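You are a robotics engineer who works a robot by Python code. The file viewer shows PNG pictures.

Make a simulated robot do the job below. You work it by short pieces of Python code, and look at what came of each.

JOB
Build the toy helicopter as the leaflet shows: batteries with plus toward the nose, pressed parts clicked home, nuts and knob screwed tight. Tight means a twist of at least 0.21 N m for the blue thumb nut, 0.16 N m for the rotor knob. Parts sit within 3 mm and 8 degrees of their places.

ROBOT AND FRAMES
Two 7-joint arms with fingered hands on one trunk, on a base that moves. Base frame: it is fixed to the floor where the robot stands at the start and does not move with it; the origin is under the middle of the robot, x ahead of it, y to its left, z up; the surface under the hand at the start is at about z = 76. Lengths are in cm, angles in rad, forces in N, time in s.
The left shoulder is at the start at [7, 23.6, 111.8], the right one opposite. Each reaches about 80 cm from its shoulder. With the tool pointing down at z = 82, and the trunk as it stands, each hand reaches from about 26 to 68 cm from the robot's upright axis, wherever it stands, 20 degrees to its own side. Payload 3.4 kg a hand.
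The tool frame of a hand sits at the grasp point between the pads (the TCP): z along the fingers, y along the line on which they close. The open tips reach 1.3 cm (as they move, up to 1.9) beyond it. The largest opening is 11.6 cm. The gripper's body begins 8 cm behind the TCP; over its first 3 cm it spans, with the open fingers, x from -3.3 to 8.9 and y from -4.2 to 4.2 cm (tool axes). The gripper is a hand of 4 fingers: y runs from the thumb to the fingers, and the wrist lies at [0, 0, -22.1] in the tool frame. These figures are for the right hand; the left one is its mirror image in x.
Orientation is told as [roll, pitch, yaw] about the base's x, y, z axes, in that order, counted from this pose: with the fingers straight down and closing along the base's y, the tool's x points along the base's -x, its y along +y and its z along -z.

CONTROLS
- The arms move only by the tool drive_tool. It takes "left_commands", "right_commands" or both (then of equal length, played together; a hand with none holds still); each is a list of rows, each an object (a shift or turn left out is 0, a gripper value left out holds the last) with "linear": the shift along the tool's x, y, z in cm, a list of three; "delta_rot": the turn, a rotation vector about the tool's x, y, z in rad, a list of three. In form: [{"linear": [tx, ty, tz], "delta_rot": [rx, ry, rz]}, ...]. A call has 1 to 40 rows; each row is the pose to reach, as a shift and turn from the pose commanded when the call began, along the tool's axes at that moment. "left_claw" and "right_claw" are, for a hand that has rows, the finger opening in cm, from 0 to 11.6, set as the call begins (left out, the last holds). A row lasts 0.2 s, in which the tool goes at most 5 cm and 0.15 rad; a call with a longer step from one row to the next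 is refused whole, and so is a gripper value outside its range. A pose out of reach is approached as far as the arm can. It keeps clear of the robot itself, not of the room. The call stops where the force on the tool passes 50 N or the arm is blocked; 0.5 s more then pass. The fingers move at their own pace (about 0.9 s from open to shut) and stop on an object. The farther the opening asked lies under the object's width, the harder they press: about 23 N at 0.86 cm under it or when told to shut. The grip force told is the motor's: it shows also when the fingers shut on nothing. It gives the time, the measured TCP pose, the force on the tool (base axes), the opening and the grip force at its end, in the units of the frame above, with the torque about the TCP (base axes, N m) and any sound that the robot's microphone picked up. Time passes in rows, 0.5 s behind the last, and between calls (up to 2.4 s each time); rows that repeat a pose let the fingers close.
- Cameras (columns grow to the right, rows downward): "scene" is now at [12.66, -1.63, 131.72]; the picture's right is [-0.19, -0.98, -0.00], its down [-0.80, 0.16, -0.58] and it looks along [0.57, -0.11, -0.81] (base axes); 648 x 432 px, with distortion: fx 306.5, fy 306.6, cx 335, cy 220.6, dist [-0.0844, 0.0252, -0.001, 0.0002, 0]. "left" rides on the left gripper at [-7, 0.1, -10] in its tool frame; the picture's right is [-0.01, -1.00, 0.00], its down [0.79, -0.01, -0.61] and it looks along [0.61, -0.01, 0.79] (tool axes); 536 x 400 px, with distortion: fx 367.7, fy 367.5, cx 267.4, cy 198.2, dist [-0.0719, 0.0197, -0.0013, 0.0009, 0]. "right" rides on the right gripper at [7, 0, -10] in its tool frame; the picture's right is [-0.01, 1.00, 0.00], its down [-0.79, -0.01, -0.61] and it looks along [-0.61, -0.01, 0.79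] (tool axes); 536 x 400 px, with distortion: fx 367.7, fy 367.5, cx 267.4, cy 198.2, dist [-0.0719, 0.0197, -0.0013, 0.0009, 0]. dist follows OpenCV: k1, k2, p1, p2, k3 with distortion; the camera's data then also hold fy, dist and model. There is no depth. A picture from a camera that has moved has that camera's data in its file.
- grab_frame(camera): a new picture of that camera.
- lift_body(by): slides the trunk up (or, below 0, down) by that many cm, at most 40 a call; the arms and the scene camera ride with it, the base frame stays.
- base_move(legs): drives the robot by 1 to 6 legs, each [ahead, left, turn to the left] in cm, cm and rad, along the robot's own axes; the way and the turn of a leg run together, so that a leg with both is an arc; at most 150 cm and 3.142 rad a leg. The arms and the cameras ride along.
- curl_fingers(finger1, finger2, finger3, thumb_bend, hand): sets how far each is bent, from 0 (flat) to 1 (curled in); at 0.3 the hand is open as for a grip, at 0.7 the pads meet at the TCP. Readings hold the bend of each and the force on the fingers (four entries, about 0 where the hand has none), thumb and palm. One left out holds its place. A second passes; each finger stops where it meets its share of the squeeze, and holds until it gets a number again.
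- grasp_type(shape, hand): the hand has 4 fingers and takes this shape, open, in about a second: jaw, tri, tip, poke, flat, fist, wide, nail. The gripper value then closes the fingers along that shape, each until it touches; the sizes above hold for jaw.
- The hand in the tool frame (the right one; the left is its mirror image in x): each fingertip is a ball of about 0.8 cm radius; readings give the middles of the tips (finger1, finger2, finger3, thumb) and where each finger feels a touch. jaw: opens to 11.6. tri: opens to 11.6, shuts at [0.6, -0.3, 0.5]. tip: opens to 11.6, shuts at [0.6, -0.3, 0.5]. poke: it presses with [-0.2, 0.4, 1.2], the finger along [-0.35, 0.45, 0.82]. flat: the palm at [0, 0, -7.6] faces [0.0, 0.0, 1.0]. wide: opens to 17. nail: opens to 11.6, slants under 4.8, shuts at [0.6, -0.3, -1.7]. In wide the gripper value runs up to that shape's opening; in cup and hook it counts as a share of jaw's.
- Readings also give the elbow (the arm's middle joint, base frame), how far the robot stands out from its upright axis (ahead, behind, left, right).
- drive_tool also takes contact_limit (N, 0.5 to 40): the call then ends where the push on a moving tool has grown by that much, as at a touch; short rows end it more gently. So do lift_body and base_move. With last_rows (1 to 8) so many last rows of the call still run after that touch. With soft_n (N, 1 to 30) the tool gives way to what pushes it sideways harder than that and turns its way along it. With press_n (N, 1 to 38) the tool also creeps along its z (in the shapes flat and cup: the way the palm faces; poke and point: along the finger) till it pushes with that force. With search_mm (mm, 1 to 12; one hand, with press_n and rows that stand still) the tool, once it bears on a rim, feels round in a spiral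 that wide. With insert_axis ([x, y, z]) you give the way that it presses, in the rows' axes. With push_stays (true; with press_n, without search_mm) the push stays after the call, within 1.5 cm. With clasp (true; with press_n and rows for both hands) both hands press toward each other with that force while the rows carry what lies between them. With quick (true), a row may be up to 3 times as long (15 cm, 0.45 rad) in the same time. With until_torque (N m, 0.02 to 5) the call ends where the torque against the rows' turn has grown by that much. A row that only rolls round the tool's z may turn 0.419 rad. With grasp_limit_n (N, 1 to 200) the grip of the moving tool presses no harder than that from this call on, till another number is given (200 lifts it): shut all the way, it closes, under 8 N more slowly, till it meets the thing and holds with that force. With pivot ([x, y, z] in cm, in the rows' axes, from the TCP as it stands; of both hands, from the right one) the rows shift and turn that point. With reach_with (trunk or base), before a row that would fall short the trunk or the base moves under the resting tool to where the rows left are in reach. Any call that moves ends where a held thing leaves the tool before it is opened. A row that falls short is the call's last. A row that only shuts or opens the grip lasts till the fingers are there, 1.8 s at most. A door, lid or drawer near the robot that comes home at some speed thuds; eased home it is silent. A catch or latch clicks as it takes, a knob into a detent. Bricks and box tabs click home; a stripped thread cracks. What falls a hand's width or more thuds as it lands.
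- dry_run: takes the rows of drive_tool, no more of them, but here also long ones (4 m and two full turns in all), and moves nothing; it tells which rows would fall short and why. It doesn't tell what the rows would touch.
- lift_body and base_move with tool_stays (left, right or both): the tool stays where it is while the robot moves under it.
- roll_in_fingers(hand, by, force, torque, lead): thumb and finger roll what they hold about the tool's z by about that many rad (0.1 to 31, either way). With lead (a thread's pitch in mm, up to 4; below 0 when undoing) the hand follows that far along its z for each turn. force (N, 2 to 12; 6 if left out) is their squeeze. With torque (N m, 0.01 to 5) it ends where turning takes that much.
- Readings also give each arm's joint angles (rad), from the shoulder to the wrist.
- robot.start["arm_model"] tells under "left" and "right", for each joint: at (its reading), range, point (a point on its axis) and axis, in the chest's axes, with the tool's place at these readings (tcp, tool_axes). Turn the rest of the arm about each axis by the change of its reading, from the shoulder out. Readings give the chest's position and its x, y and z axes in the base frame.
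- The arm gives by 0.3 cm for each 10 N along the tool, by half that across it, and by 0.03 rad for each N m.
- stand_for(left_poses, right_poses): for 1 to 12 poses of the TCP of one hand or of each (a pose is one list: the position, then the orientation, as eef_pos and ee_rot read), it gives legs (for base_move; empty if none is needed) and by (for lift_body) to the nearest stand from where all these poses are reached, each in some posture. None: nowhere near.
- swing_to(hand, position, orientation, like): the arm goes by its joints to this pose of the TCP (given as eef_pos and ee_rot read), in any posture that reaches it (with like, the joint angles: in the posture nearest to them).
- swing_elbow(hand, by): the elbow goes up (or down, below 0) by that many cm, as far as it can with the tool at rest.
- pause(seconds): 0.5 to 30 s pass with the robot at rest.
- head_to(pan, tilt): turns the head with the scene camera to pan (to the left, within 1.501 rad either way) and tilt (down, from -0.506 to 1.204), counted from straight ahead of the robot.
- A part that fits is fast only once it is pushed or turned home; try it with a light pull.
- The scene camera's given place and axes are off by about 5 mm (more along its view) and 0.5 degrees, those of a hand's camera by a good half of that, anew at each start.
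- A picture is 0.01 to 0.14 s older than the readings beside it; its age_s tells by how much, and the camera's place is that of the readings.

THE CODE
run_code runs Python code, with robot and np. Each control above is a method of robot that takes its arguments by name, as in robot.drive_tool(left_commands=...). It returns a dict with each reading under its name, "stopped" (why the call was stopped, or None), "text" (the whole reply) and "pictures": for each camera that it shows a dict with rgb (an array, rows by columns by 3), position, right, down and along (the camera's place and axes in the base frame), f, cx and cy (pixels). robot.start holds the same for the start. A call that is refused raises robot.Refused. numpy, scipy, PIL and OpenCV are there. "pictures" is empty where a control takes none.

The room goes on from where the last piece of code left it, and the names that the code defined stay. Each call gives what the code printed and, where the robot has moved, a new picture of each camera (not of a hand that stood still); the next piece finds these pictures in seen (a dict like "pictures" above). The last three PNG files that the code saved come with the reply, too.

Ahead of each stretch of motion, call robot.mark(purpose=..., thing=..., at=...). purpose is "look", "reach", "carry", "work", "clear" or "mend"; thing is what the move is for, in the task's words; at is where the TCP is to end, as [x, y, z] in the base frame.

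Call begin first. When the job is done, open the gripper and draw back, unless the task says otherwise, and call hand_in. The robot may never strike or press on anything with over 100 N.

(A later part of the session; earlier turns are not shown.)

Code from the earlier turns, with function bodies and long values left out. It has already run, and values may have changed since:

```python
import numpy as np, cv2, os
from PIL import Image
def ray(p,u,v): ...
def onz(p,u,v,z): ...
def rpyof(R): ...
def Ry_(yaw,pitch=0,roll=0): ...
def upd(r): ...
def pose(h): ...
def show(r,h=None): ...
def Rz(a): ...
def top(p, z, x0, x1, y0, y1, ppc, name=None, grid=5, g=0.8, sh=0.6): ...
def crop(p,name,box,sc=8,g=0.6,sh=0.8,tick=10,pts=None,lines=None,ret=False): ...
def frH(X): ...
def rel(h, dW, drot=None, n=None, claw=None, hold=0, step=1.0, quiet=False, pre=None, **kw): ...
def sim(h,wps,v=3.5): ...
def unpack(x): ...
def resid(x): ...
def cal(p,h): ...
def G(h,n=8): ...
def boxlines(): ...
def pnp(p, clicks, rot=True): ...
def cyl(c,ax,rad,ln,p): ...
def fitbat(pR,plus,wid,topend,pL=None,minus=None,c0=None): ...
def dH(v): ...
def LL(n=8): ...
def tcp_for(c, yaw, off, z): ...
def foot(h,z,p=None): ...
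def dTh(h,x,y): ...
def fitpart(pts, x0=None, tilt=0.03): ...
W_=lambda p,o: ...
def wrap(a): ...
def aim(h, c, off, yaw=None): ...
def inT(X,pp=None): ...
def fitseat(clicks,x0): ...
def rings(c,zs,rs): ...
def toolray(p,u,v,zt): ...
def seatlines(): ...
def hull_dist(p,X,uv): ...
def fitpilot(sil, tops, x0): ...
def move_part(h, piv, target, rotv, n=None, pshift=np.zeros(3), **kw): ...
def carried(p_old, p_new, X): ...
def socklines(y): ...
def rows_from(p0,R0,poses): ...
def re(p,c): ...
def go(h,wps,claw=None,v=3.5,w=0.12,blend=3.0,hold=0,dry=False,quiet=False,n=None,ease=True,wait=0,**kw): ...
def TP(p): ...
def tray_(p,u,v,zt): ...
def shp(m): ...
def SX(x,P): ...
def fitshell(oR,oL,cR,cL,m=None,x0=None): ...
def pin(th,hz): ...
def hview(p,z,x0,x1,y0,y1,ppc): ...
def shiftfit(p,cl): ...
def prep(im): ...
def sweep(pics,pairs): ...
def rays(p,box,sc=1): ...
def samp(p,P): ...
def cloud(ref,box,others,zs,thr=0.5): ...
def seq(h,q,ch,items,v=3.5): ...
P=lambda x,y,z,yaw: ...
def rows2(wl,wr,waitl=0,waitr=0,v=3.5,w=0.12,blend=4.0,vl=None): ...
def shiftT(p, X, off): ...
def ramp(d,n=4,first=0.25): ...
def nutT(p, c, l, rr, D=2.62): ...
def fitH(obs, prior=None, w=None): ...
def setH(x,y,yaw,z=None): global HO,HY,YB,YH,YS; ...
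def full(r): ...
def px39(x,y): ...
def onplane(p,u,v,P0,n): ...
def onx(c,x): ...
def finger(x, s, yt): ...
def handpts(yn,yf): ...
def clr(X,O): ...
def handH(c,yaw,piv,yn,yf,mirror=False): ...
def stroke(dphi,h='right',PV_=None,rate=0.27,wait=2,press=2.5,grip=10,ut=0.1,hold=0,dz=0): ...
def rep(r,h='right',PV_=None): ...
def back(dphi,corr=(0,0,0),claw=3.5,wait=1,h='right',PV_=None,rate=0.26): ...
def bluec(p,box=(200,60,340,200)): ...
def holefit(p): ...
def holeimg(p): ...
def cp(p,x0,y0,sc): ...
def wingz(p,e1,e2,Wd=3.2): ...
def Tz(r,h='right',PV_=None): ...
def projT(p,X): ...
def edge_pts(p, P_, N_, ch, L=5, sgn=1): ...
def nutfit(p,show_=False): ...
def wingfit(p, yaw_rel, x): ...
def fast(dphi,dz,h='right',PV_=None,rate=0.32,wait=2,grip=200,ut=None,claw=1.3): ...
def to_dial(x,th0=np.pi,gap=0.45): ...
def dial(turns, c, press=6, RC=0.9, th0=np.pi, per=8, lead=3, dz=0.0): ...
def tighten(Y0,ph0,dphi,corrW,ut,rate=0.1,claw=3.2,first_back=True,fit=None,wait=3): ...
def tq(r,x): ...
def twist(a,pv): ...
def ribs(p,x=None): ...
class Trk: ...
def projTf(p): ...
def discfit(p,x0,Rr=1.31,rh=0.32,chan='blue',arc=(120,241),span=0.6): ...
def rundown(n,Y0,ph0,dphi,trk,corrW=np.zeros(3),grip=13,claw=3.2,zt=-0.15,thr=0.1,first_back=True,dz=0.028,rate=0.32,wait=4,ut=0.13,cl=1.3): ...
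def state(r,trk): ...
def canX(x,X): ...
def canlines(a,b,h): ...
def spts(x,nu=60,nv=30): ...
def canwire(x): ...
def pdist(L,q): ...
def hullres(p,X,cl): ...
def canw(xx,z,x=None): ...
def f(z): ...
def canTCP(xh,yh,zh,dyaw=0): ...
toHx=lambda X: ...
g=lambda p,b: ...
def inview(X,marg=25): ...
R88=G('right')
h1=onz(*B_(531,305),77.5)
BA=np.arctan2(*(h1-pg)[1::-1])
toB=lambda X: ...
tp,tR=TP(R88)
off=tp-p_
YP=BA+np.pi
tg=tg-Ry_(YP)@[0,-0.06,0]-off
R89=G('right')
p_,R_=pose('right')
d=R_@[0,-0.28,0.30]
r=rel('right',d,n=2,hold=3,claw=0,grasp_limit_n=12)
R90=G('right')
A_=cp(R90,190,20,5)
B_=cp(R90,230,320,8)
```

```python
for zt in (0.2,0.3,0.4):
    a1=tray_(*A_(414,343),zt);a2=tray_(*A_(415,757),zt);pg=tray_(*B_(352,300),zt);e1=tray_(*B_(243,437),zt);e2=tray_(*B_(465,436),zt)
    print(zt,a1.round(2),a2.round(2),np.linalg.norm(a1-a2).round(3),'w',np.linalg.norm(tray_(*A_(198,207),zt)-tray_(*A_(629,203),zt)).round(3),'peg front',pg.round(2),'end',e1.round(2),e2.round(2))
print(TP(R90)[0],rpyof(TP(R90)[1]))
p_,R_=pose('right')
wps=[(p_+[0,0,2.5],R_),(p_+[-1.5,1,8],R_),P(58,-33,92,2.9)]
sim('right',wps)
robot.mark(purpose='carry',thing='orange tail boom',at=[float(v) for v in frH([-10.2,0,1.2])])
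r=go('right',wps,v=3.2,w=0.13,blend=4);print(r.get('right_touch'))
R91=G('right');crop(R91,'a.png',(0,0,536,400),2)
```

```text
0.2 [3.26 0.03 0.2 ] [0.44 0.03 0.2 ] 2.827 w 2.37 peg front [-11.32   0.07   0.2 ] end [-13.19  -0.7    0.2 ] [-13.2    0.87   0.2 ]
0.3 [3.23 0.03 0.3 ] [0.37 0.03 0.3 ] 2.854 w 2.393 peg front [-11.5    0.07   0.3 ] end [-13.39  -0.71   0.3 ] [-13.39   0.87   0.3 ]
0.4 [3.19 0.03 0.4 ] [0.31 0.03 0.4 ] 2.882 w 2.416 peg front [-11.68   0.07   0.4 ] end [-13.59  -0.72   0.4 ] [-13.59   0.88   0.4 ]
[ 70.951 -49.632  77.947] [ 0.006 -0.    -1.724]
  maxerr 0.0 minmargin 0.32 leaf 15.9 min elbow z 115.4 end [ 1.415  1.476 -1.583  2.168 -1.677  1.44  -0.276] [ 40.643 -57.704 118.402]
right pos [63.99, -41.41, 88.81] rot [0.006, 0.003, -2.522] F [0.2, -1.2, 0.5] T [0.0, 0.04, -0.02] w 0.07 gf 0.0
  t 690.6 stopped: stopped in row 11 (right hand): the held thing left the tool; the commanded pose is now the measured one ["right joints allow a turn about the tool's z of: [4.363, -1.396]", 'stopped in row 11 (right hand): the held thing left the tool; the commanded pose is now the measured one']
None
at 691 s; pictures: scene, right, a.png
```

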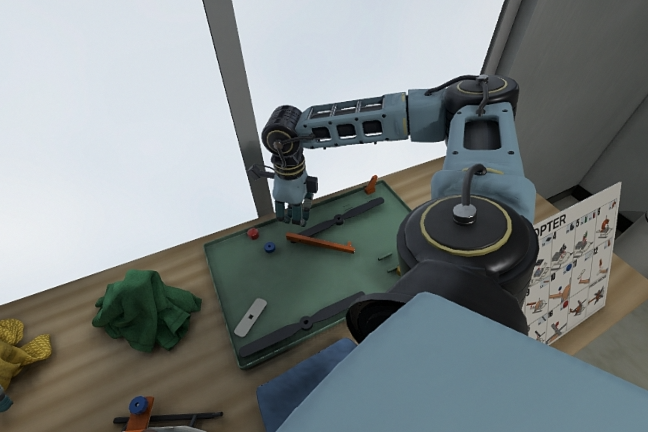

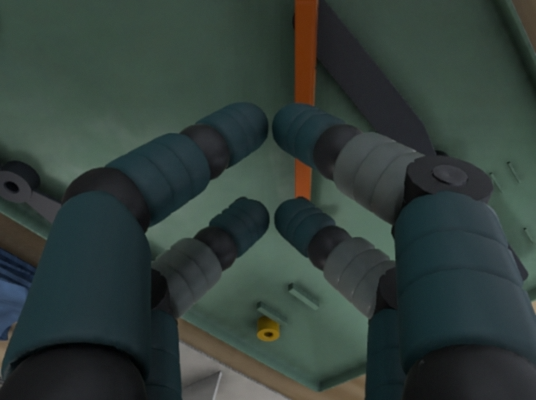

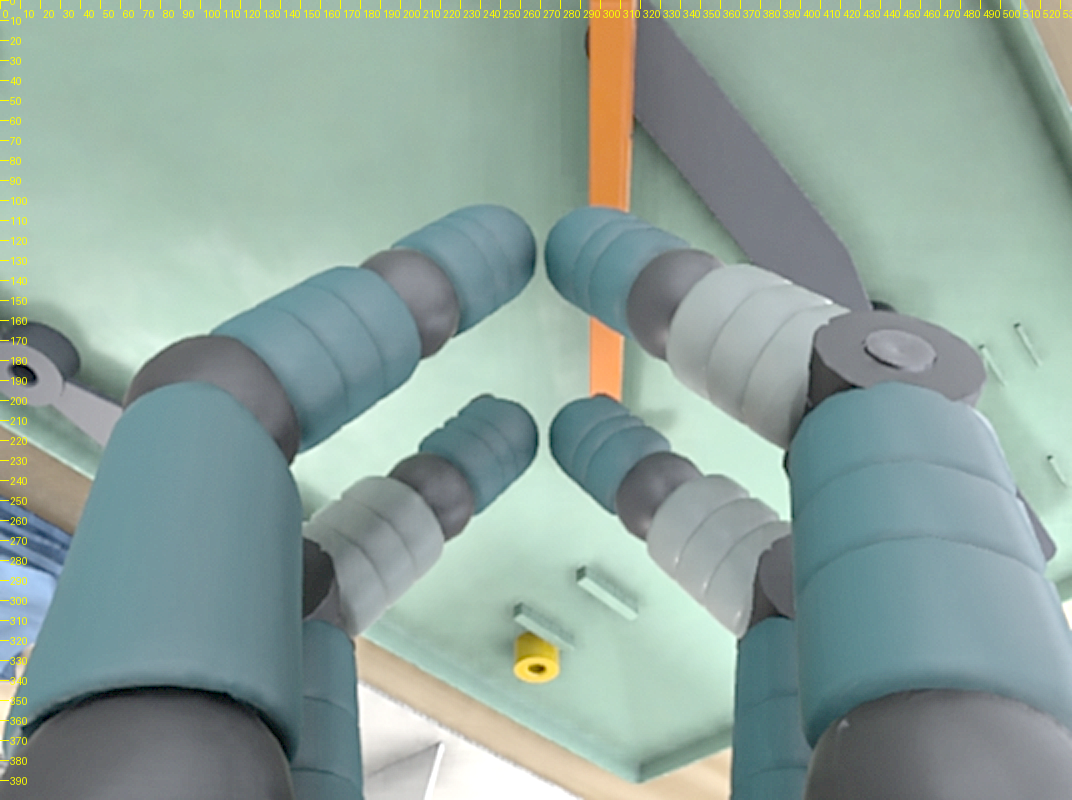

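```python
S91=G('scene',12)
crop(S91,'a.png',(270,190,390,280),10);A_=cp(S91,270,190,10)
crop(R91,'b.png',(250,0,450,220),5);B_=cp(R91,250,0,5)
top(S91,77.5,46,76,-72,-32,28,'c.png',grid=2)
```

```text
at 691 s; pictures: a.png, b.png, c.png
```

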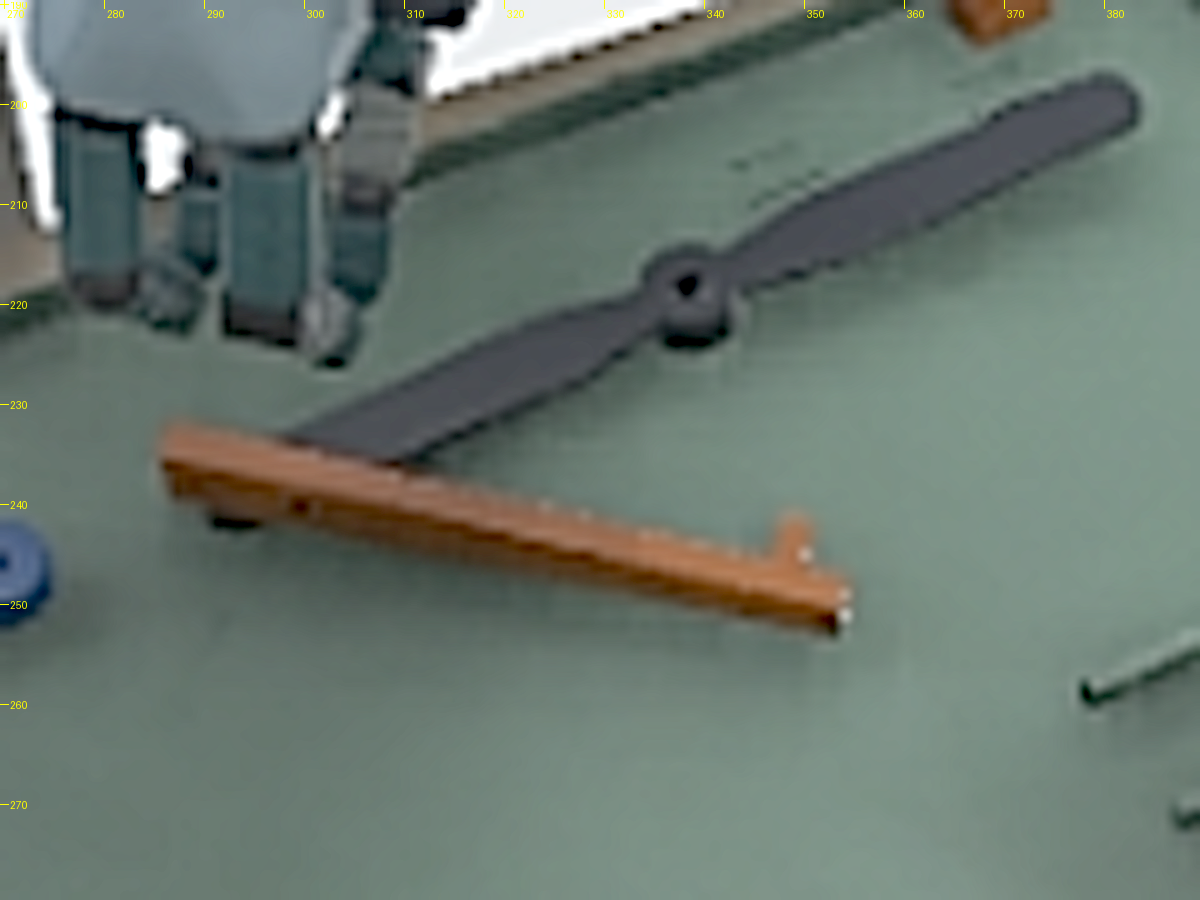

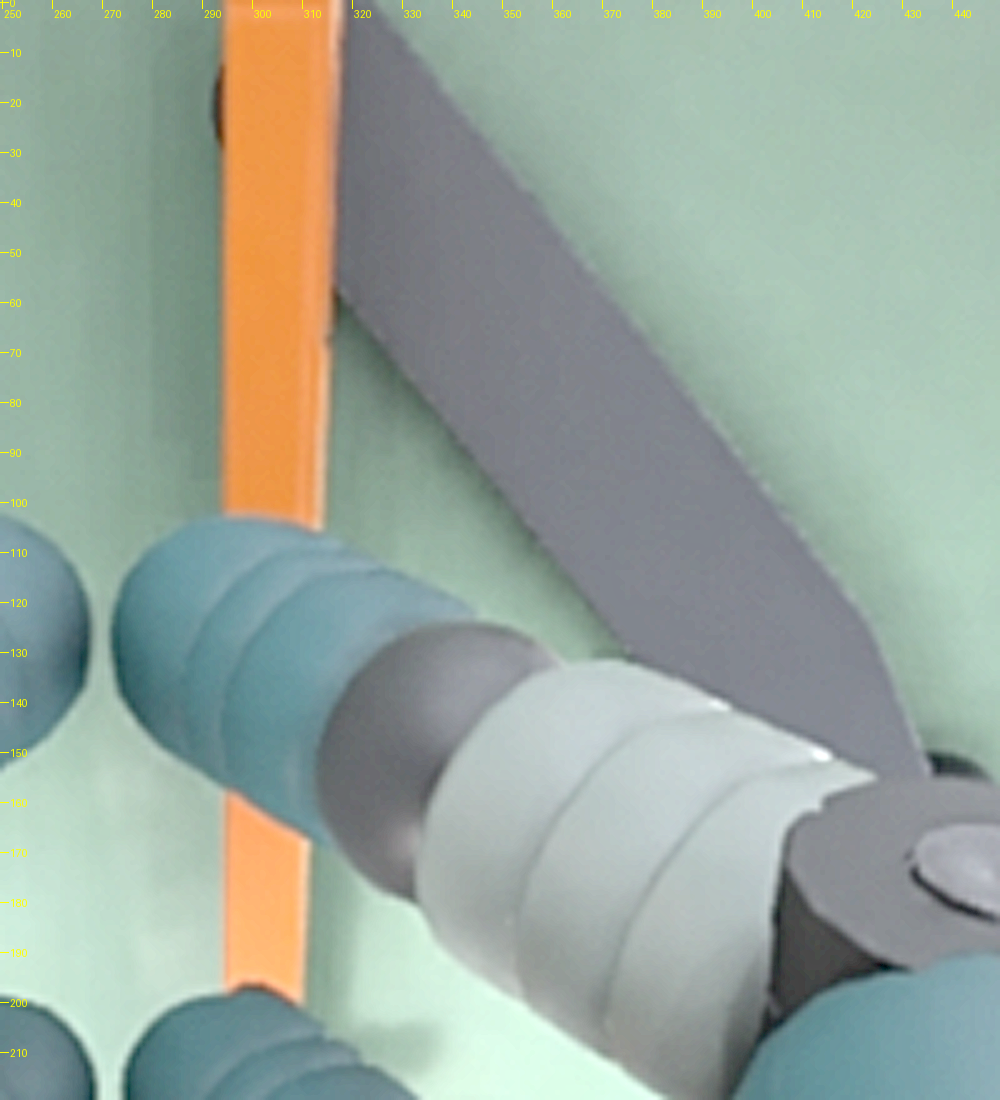

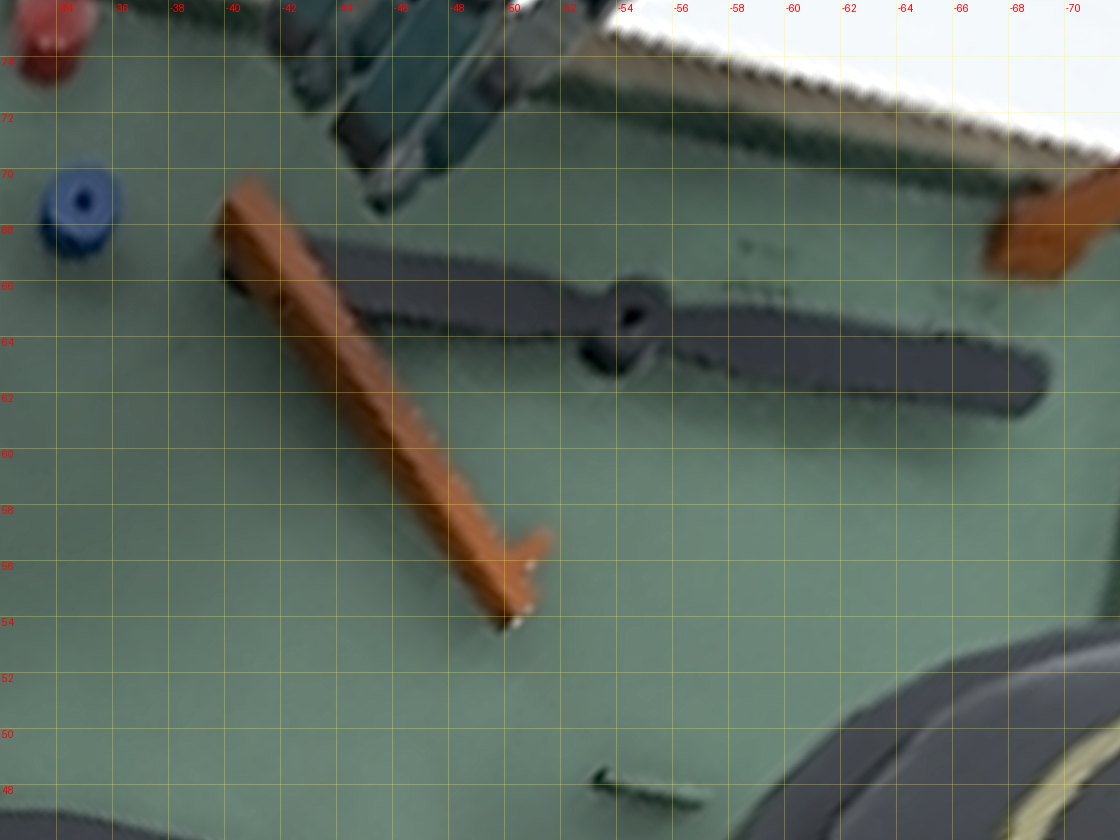

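```python
crop(S91,'a.png',(240,220,290,260),16);C_=cp(S91,240,220,16)
o1,d1=ray(*B_(222,20));o2,d2=ray(*B_(224,980));nrm=np.cross(d1,d2)
def onpl(c):
    o,d=ray(*c);return o+d*((o1-o)@nrm)/(d@nrm)
print('blade1 hub/rib check',onz(*A_(1087,690),77.1), onz(R91,290.5,286,77.1))
tp,tR=TP(R91)
for c in ((163,457),(400,497),(600,540),(842,603)):
    X=onpl(A_(*c));print(X.round(2),(tR.T@(X-tp)).round(2))
for c in ((172,497),(400,545),(600,590),(838,635)):
    X=onpl(A_(*c));print('bottom',X.round(2),(tR.T@(X-tp)).round(2))
for z in (78.5,79,79.3):
    print(z,[(tR.T@(onz(*B_(*c),z)-tp)).round(2) for c in ((222,20),(340,20),(223,500),(322,500),(224,980),(303,980))])
```

```text
blade1 hub/rib check [ 48.468 -53.7    77.1  ] [ 49.433 -53.66   77.1  ]
[ 67.96 -39.75  78.76] [4.06 1.2  9.83]
[ 62.96 -43.57  78.9 ] [-2.23  1.41  9.66]
[ 58.88 -46.73  78.58] [-7.39  1.61  9.95]
[ 54.01 -50.53  77.69] [-13.56   1.87  10.81]
bottom [ 68.05 -39.83  76.94] [ 4.08  1.31 11.65]
bottom [ 63.19 -43.57  76.64] [-2.05  1.54 11.92]
bottom [ 59.02 -46.81  76.24] [-7.33  1.75 12.3 ]
bottom [ 54.11 -50.58  76.16] [-13.52   1.96  12.35]
78.5 [array([ 3.94,  1.22, 10.09]), array([ 3.93,  2.4 , 10.09]), array([-1.1 ,  1.39, 10.06]), array([-1.11,  2.53, 10.07]), array([-7.95,  1.63, 10.03]), array([-7.96,  2.71, 10.04])]
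79 [array([4.01, 1.19, 9.59]), array([4.01, 2.34, 9.59]), array([-0.89,  1.35,  9.56]), array([-0.9 ,  2.46,  9.57]), array([-7.57,  1.59,  9.53]), array([-7.59,  2.64,  9.54])]
79.3 [array([4.06, 1.17, 9.29]), array([4.05, 2.3 , 9.29]), array([-0.77,  1.33,  9.27]), array([-0.78,  2.42,  9.27]), array([-7.35,  1.56,  9.23]), array([-7.36,  2.6 ,  9.24])]
at 691 s; pictures: a.png
```

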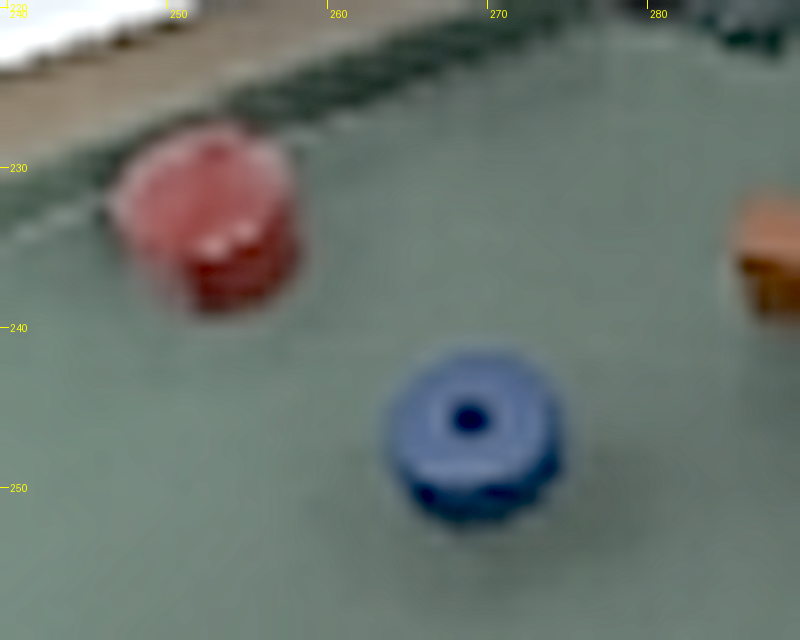

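```python
yaw0=rpyof(tR)[2];YP=yaw0-0.034
dirv=onz(*B_(222,20),79.15)-onz(*B_(224,980),79.15);YP=np.arctan2(dirv[1],dirv[0])+np.pi;print(wrap(YP),yaw0)
p_,R_=pose('right');off=tp-p_
c0=tp+tR@np.array([-1.1,1.05,9.5]);c0[2]=79.2;c0=c0-off;ty=Ry_(YP)[:,1]
robot.mark(purpose='mend',thing='orange tail boom',at=[float(v) for v in c0-1.9*ty])
r=go('right',[(c0+[0,0,3.5],Ry_(YP)),(c0,Ry_(YP))],claw=3.6,v=2.2,wait=1)
R92=G('right');crop(R92,'a.png',(130,0,410,400),2.6);print(r.get('right_touch'))
```

```text
-2.487309547327195 -2.521700011393412
right pos [63.77, -42.84, 79.35] rot [0.001, 0.0, -2.483] F [0.5, 0.2, -0.4] T [0.01, -0.04, 0.01] w 3.49 gf 0.0
  t 692.9 stopped: None ["right joints allow a turn about the tool's z of: [4.538, -1.396]"]
None
at 693 s; pictures: scene, right, a.png
```

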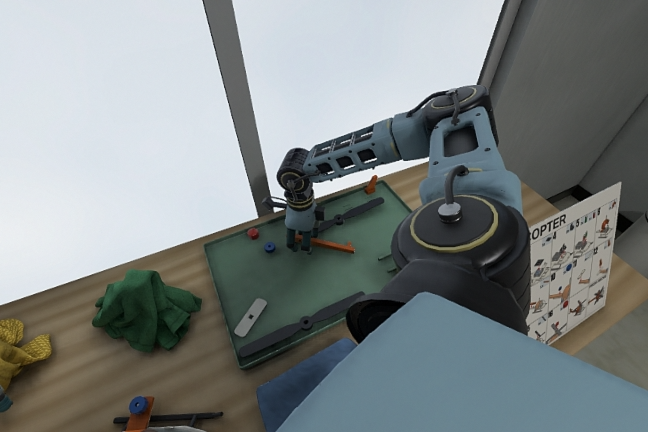

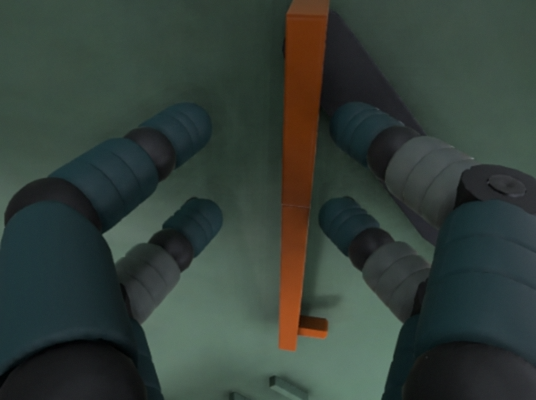

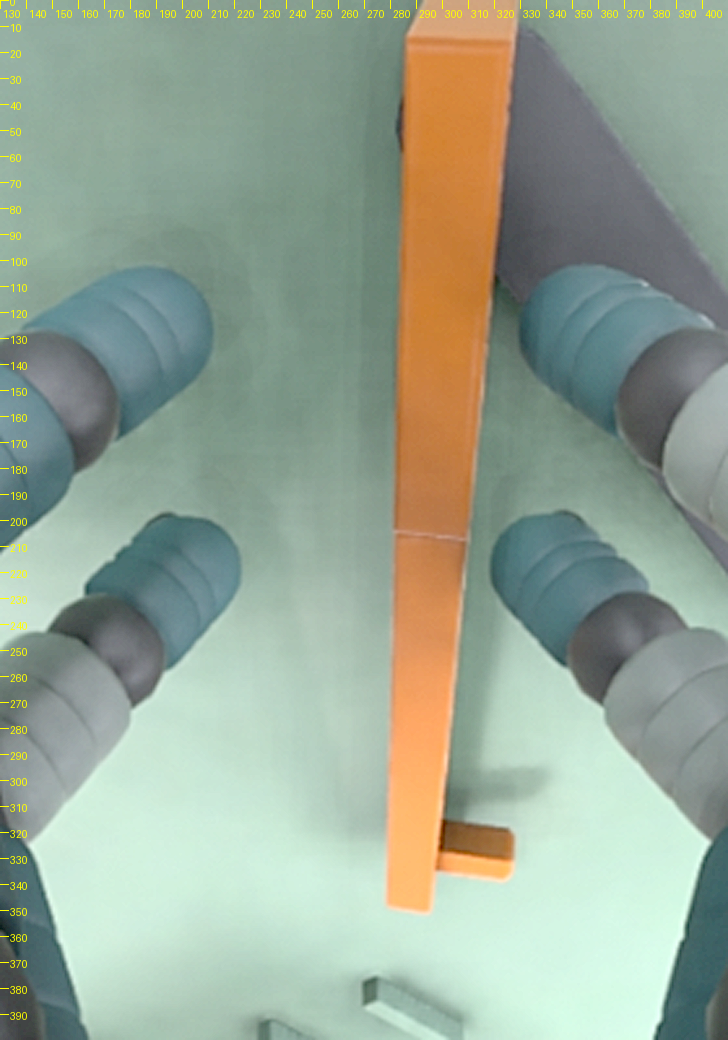

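```python
r=rel('right',-2.0*ty+[0,0,-0.15],n=7,contact_limit=4);print(r.get('right_touch'))
R93=G('right');crop(R93,'a.png',(130,0,410,400),2.6)
```

```text
right pos [62.51, -41.2, 79.22] rot [0.002, 0.002, -2.485] F [1.1, -0.2, -0.1] T [0.01, 0.03, -0.02] w 3.49 gf 0.1
  t 694.7 stopped: None ["right joints allow a turn about the tool's z of: [4.363, -1.396]"]
  tips [[1.93, 2.62, 0.46], [-2.0, 2.57, 0.58], [-1.85, -2.63, 0.48], [1.84, -2.62, 0.43]] ff [0.0, 0.1, 0.0, 0.1, 0.1, 0.1]
None
at 695 s; pictures: scene, right, a.png
```

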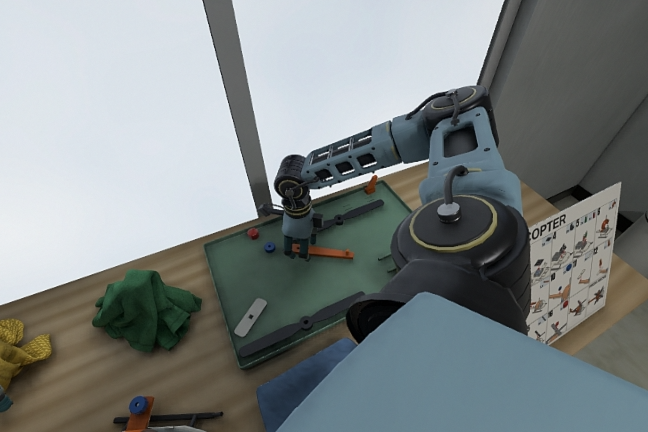

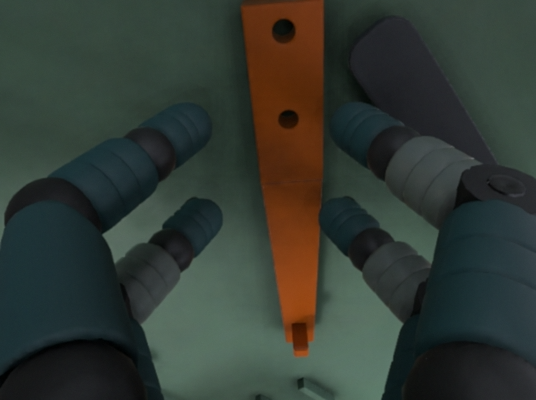

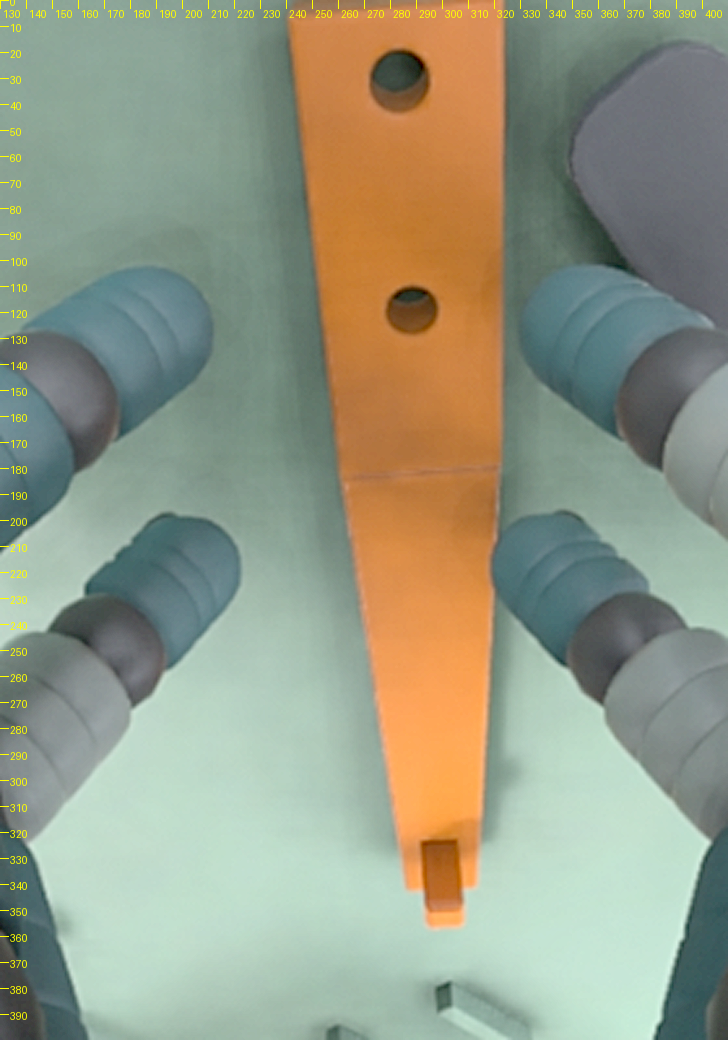

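```python
A_=cp(R93,130,0,2.6);tp,tR=TP(R93);print(tp,rpyof(tR))
for zt in (1.5,1.6,1.7,1.8):
    a1=tray_(*A_(399,80),zt);a2=tray_(*A_(411,310),zt);pg=tray_(*A_(440,840),zt)
    print(zt,a1.round(2),a2.round(2),np.linalg.norm(a1-a2).round(3),'w',np.linalg.norm(tray_(*A_(343,479),zt)-tray_(*A_(500,467),zt)).round(3),'peg',pg.round(2),np.linalg.norm(a1-pg).round(2))
print([tray_(*A_(*c),2.2).round(2) for c in ((570,165),(600,230),(640,285))])
A2=cp(R92,130,0,2.6)
for zt in (-0.1,0.1,0.3):print(zt,np.linalg.norm(tray_(*A2(395,532),zt)-tray_(*A2(468,539),zt)),np.linalg.norm(tray_(*A2(405,38),zt)-tray_(*A2(514,40),zt)),np.linalg.norm(tray_(*A2(460,38),zt)-tray_(*A2(431,535),zt)))
```

```text
[ 62.463 -41.21   79.167] [ 0.002 -0.    -2.485]
1.5 [4.55 0.36 1.5 ] [1.7  0.56 1.5 ] 2.859 w 2.308 peg [-10.12   1.45   1.5 ] 14.71
1.6 [4.53 0.37 1.6 ] [1.65 0.57 1.6 ] 2.884 w 2.328 peg [-10.27   1.46   1.6 ] 14.83
1.7 [4.5  0.37 1.7 ] [1.6  0.57 1.7 ] 2.908 w 2.348 peg [-10.42   1.48   1.7 ] 14.96
1.8 [4.48 0.37 1.8 ] [1.56 0.58 1.8 ] 2.933 w 2.368 peg [-10.56   1.49   1.8 ] 15.09
[array([3.36, 2.58, 2.2 ]), array([2.5 , 3.08, 2.2 ]), array([1.72, 3.74, 2.2 ])]
-0.1 0.9837356098382395 1.0488756461691942 6.072650311068912
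0.1 1.0034872489662865 1.0699351798956778 6.194578191177653
0.3 1.0232388880943335 1.0909947136221614 6.316506071286398
at 695 s; pictures: none, as the robot has not moved
```

```python
a1=tray_(*A_(399,80),1.68);pg=tray_(*A_(440,840),1.68);dv=(a1-pg)/np.linalg.norm(a1-pg);ang=np.arctan2(dv[1],dv[0]);print(ang)
c=a1-5.3*dv+[0,0.06,0];p_,R_=pose('right')
dW=tR@np.array([c[0],c[1],0]);dW[2]=0
rows=[dict(linear=[float(c[0]*k),float(c[1]*k),0.15*k],delta_rot=[0,0,float(ang*k)]) for k in (0.6,1)]+[dict(linear=[float(c[0]),float(c[1]),float(z)],delta_rot=[0,0,float(ang)]) for z in (0.55,0.95,1.25,1.45,1.6,1.75)]
r=upd(robot.drive_tool(right_commands=rows,right_claw=2.9,contact_limit=3));show(r,'right');print(r.get('right_touch'))
R94=G('right');crop(R94,'a.png',(130,0,410,400),2.6);print(TP(R94)[0])
```

```text
-0.0739796415665331
right pos [62.38, -42.23, 77.75] rot [-0.003, 0.0, -2.407] F [-0.3, 0.4, 0.5] T [0.01, -0.02, 0.0] w 2.74 gf 0.1
  t 696.8 stopped: stopped in row 8 (right hand): the force on the tool changed by as much as was asked; the commanded pose now lies on the row's line, as far along as the tool got ["right joints allow a turn about the tool's z of: [4.538, -1.396]", "stopped in row 8 (right hand): the force on the tool changed by as much as was asked; the commanded pose now lies on the row's line, as far along as the tool got"]
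None
[ 62.467 -42.27   77.888]
at 697 s; pictures: scene, right, a.png
```

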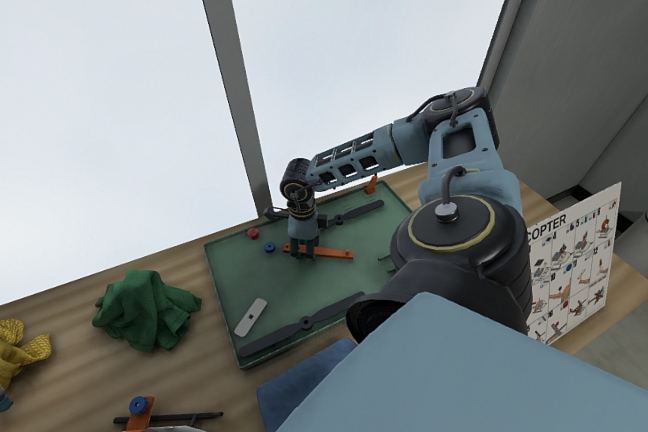

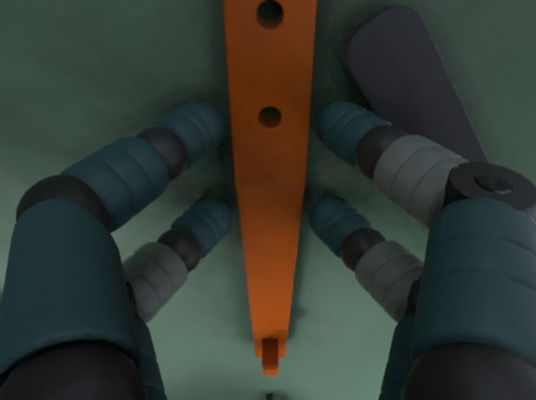

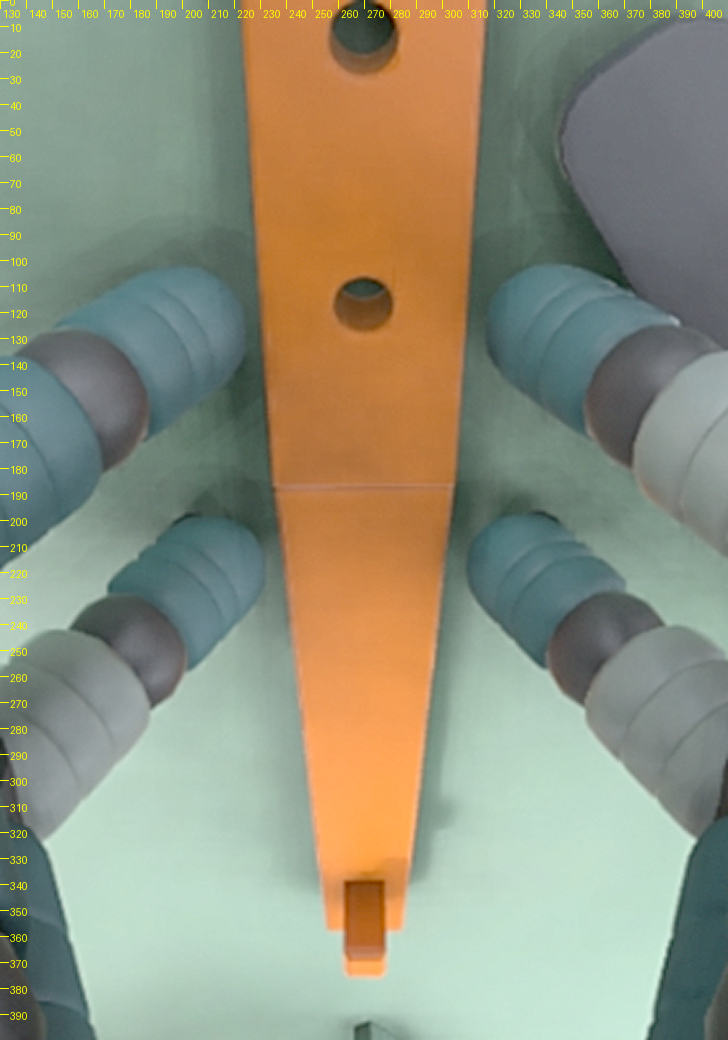

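```python
r=upd(robot.drive_tool(right_commands=[dict(linear=[0,0,0.1]),dict(linear=[0,0,0.15]),dict(linear=[0,0,0.15]),dict(linear=[0,0,0.15])],right_claw=0,grasp_limit_n=10,press_n=5));show(r,'right');print(r['right_fingertips'],r['right_finger forces'],r.get('right_touch'))
def holefit(p,g,rad=11):
    # centre of a dark hole near the guess g (pixels)
    im=p['rgb'].astype(np.float32)[...,0];best=None;t=np.linspace(0,2*np.pi,48,endpoint=False)
    return None
R95=G('right');crop(R95,'a.png',(190,0,350,200),5.5);A_=cp(R95,190,0,5.5);crop(R95,'b.png',(230,320,310,400),8);B_=cp(R95,230,320,8)
```

```text
right pos [62.47, -42.32, 77.81] rot [-0.003, 0.0, -2.407] F [0.5, 0.4, 3.5] T [-0.03, -0.01, 0.03] w 2.04 gf 10.5
  t 697.9 stopped: None ["right joints allow a turn about the tool's z of: [4.538, -1.396]"]
[[1.88, 1.87, 0.42], [-1.87, 1.72, 0.45], [-1.97, -1.71, 0.48], [1.86, -1.65, 0.43]] [9.3, 11.1, 8.4, 0.1, 10.4, 0.0] [[1.89, 1.27, 0.46], [-1.81, 1.32, 0.61], [-1.94, -1.12, 0.41], [1.73, -1.03, 0.5]]
at 698 s; pictures: scene, right, a.png, b.png
```

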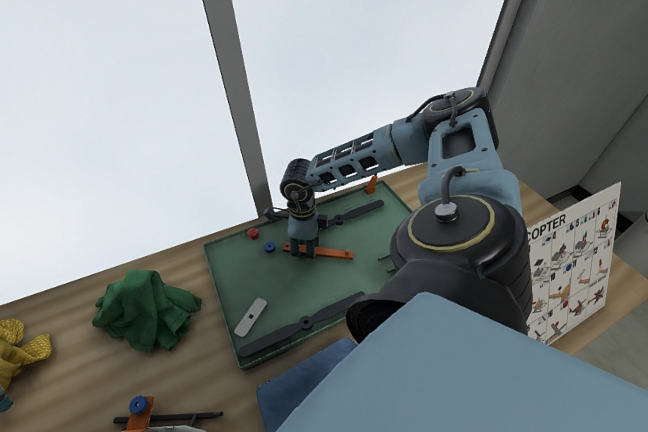

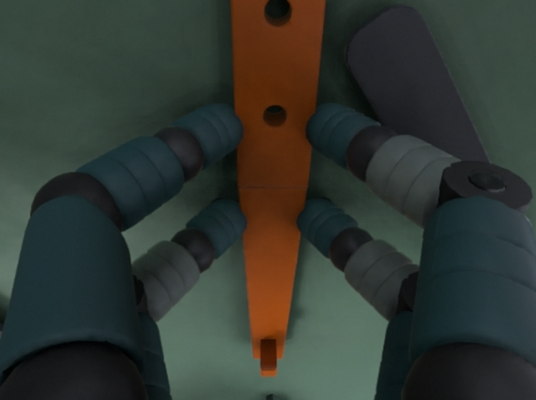

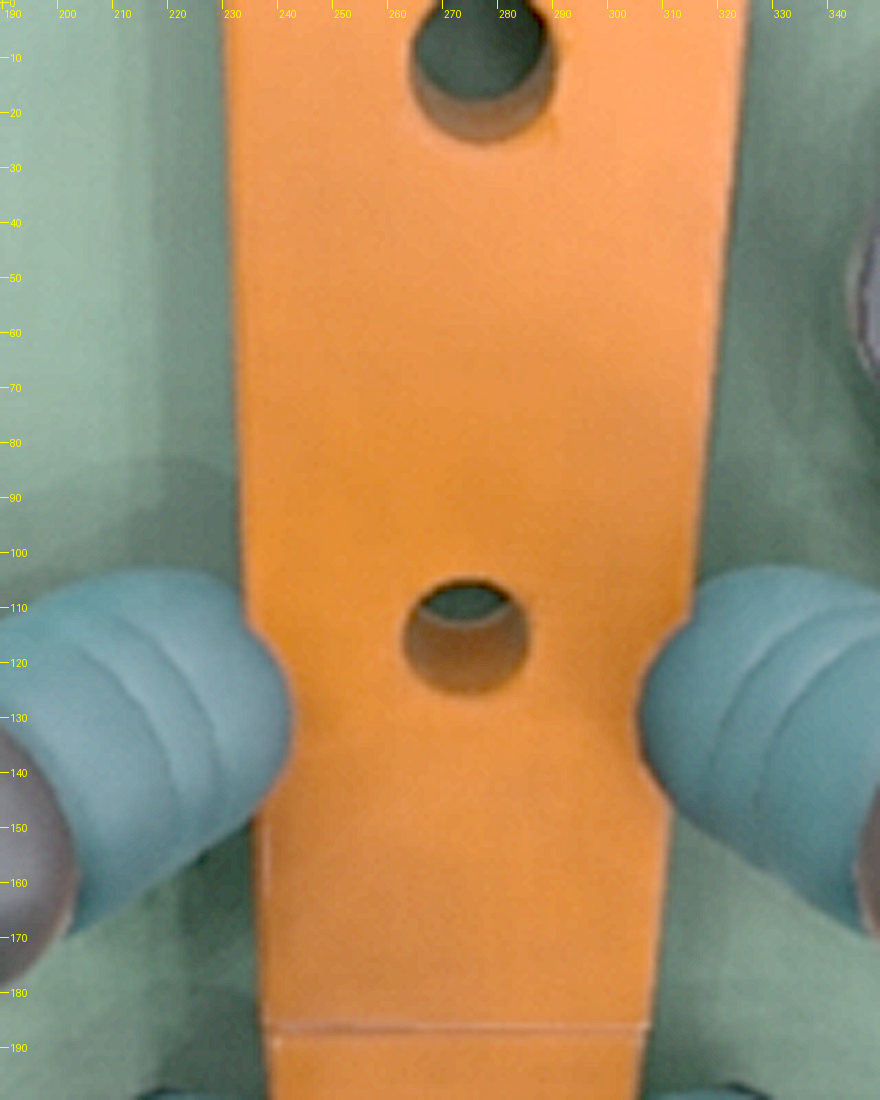

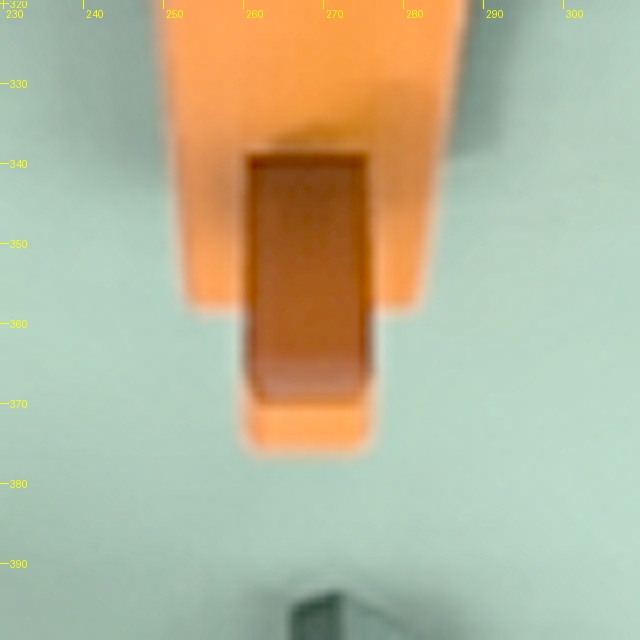

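```python
for zt in (0.1,0.2,0.3,0.4):
    a1=tray_(*A_(483,64),zt);a2=tray_(*A_(467,637),zt);pg=tray_(*B_(307,152),zt)
    print(zt,a1.round(2),a2.round(2),np.linalg.norm(a1-a2).round(3),'w',np.linalg.norm(tray_(*A_(222,2),zt)-tray_(*A_(748,2),zt)).round(3),np.linalg.norm(tray_(*A_(261,1027),zt)-tray_(*A_(651,1027),zt)).round(3),'peg',pg.round(2),np.linalg.norm(a1-pg).round(2))
    # thickness from the far bottom rim of hole 2
    from scipy.optimize import brentq
    xr=tray_(*A_(467,697),zt)[0];print('   bottom',brentq(lambda z:tray_(*A_(467,621),z)[0]-xr,0,3), brentq(lambda z:tray_(*A_(480,101),z)[0]-tray_(*A_(483,144),zt)[0],0,3))
print(TP(R95)[0])
for n in ('inner left','inner right'):pass
print(tray_(*A_(294,715),0.45),tray_(*A_(638,712),0.45),tray_(*A_(160,568),0.45))
```

```text
0.1 [5.32 0.15 0.1 ] [2.47 0.09 0.1 ] 2.857 w 2.388 2.402 peg [-9.37 -0.22  0.1 ] 14.69
   bottom 1.106839473252549 1.101942936133323
0.2 [5.31 0.16 0.2 ] [2.42 0.09 0.2 ] 2.885 w 2.411 2.426 peg [-9.53 -0.22  0.2 ] 14.84
   bottom 1.2167482837312291 1.2118035573429033
0.3 [5.29 0.16 0.3 ] [2.38 0.09 0.3 ] 2.913 w 2.435 2.449 peg [-9.69 -0.22  0.3 ] 14.98
   bottom 1.3266570942099114 1.3216641785524883
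0.4 [5.27 0.16 0.4 ] [2.33 0.09 0.4 ] 2.941 w 2.458 2.473 peg [-9.85 -0.22  0.4 ] 15.13
   bottom 1.4365659046885897 1.4315247997620686
[ 62.366 -42.252  77.691]
[ 1.838 -0.898  0.45 ] [1.836 1.071 0.45 ] [ 2.736 -1.59   0.45 ]
at 698 s; pictures: none, as the robot has not moved
```

```python
robot.mark(purpose='carry',thing='orange tail boom',at=[float(v) for v in frH([-12.2,0,1.2])])
r=rel('right',[0,0,2.5],n=4);print(r.get('right_touch'))
def drift(p,q,boxes=((245,0,310,40),(250,95,300,140),(255,170,295,205),(260,335,277,380))):
    out=[]
    for b in boxes:
        f=lambda p:p['rgb'][...,0].astype(np.float32)
        T=f(p)[b[1]:b[3],b[0]:b[2]];m=8;y0=max(b[1]-m,0);I=f(q)[y0:b[3]+m,b[0]-m:b[2]+m]
        T=cv2.resize(T,None,fx=4,fy=4,interpolation=cv2.INTER_CUBIC);I=cv2.resize(I,None,fx=4,fy=4,interpolation=cv2.INTER_CUBIC)
        M=cv2.matchTemplate(I,T,cv2.TM_CCOEFF_NORMED);_,s,_,l=cv2.minMaxLoc(M);out.append((l[0]/4-m,l[1]/4-(b[1]-y0),round(s,2)))
    return out
R96=G('right');print(drift(R95,R96));crop(R96,'a.png',(190,0,350,400),2.8)
```

```text
right pos [62.36, -42.41, 80.09] rot [-0.003, 0.0, -2.407] F [-0.4, 0.2, 0.4] T [-0.01, -0.03, 0.01] w 1.99 gf 10.5
  t 699.3 stopped: None ["right joints allow a turn about the tool's z of: [4.538, -1.396]"]
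  tips [[1.88, 1.87, 0.42], [-1.87, 1.72, 0.45], [-1.97, -1.71, 0.48], [1.86, -1.65, 0.43]] ff [9.0, 8.8, 8.3, 0.1, 9.5, 0.0]
[[1.89, 1.28, 0.37], [-1.8, 1.2, 0.45], [-1.89, -1.15, 0.37], [1.86, -1.08, 0.37]]
[(0.25, 0.25, 1.0), (0.0, 0.25, 0.98), (-5.0, -0.5, 0.77), (-0.5, -1.5, 0.97)]
at 699 s; pictures: scene, right, a.png
```

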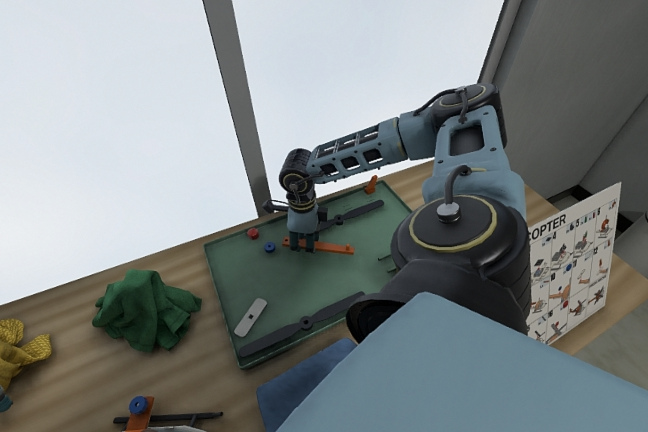

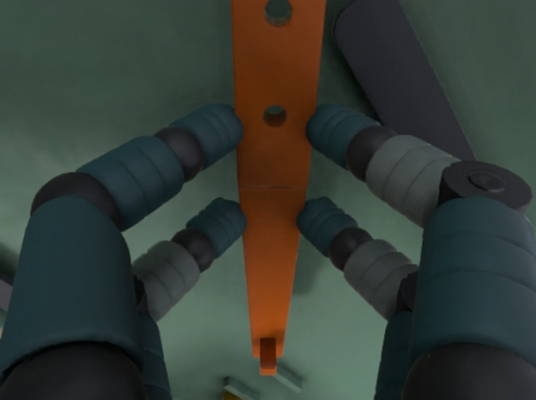

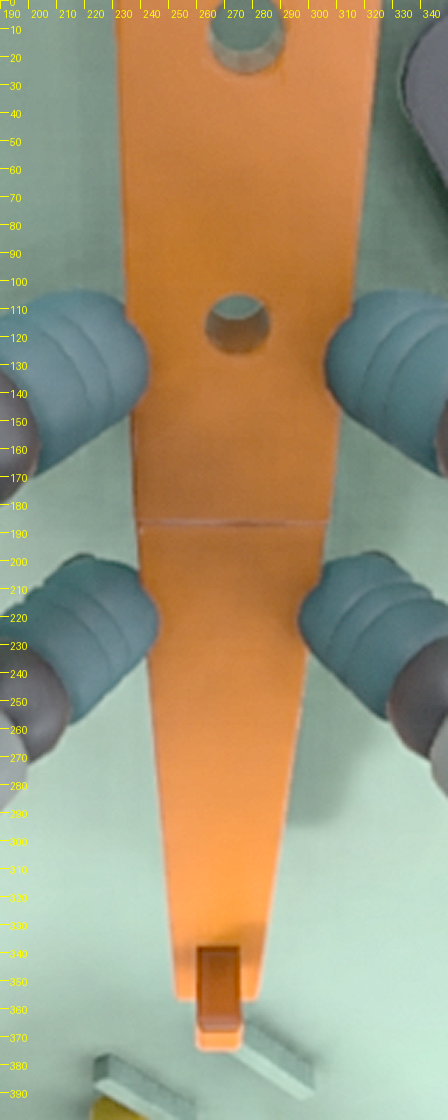

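```python
wps=[P(58,-37,82,3.45),P(54,-31,86,2.95)]
r=go('right',wps,v=2.2,w=0.1,blend=4);print(r.get('right_touch'))
R97=G('right');print(drift(R96,R97))
```

```text
right pos [53.96, -30.77, 85.96] rot [0.007, 0.007, 2.953] F [0.1, 0.1, -0.8] T [-0.03, -0.01, 0.04] w 1.99 gf 10.4
  t 702.0 stopped: None ["right joints allow a turn about the tool's z of: [3.142, -2.793]"]
[[1.88, 1.26, 0.38], [-1.74, 1.19, 0.4], [-1.95, -1.04, 0.32], [1.93, -1.15, 0.46]]
[(-0.5, 0.25, 0.95), (-0.75, 0.25, 0.89), (8.0, -1.0, 0.61), (-0.75, -4.75, 0.62)]
at 702 s; pictures: scene, right
```

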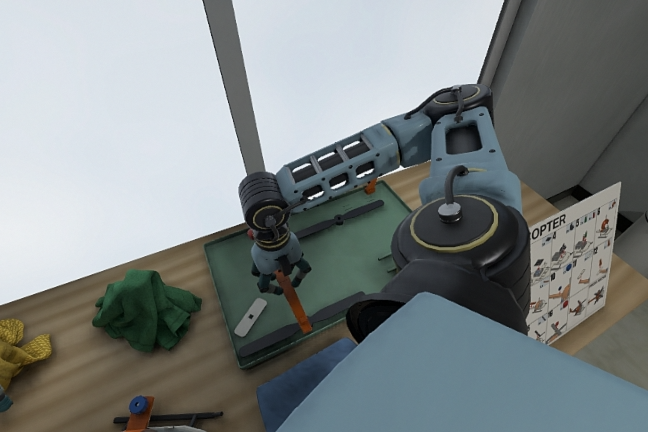

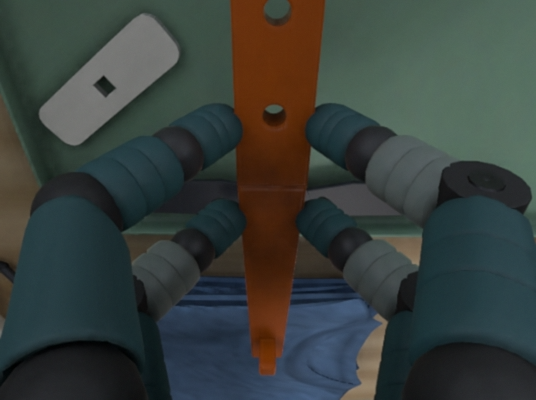

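```python
ims=[]
for p in (R95,R96,R97):
    a=crop(p,None,(245,325,295,385),7,ret=True);b=crop(p,None,(250,0,300,30),7,ret=True);c=crop(p,None,(250,100,300,130),7,ret=True);ims.append(np.vstack([np.array(b),np.array(c),np.array(a)]))
Image.fromarray(np.hstack(ims)).save('a.png')
```

```text
at 702 s; pictures: a.png
```

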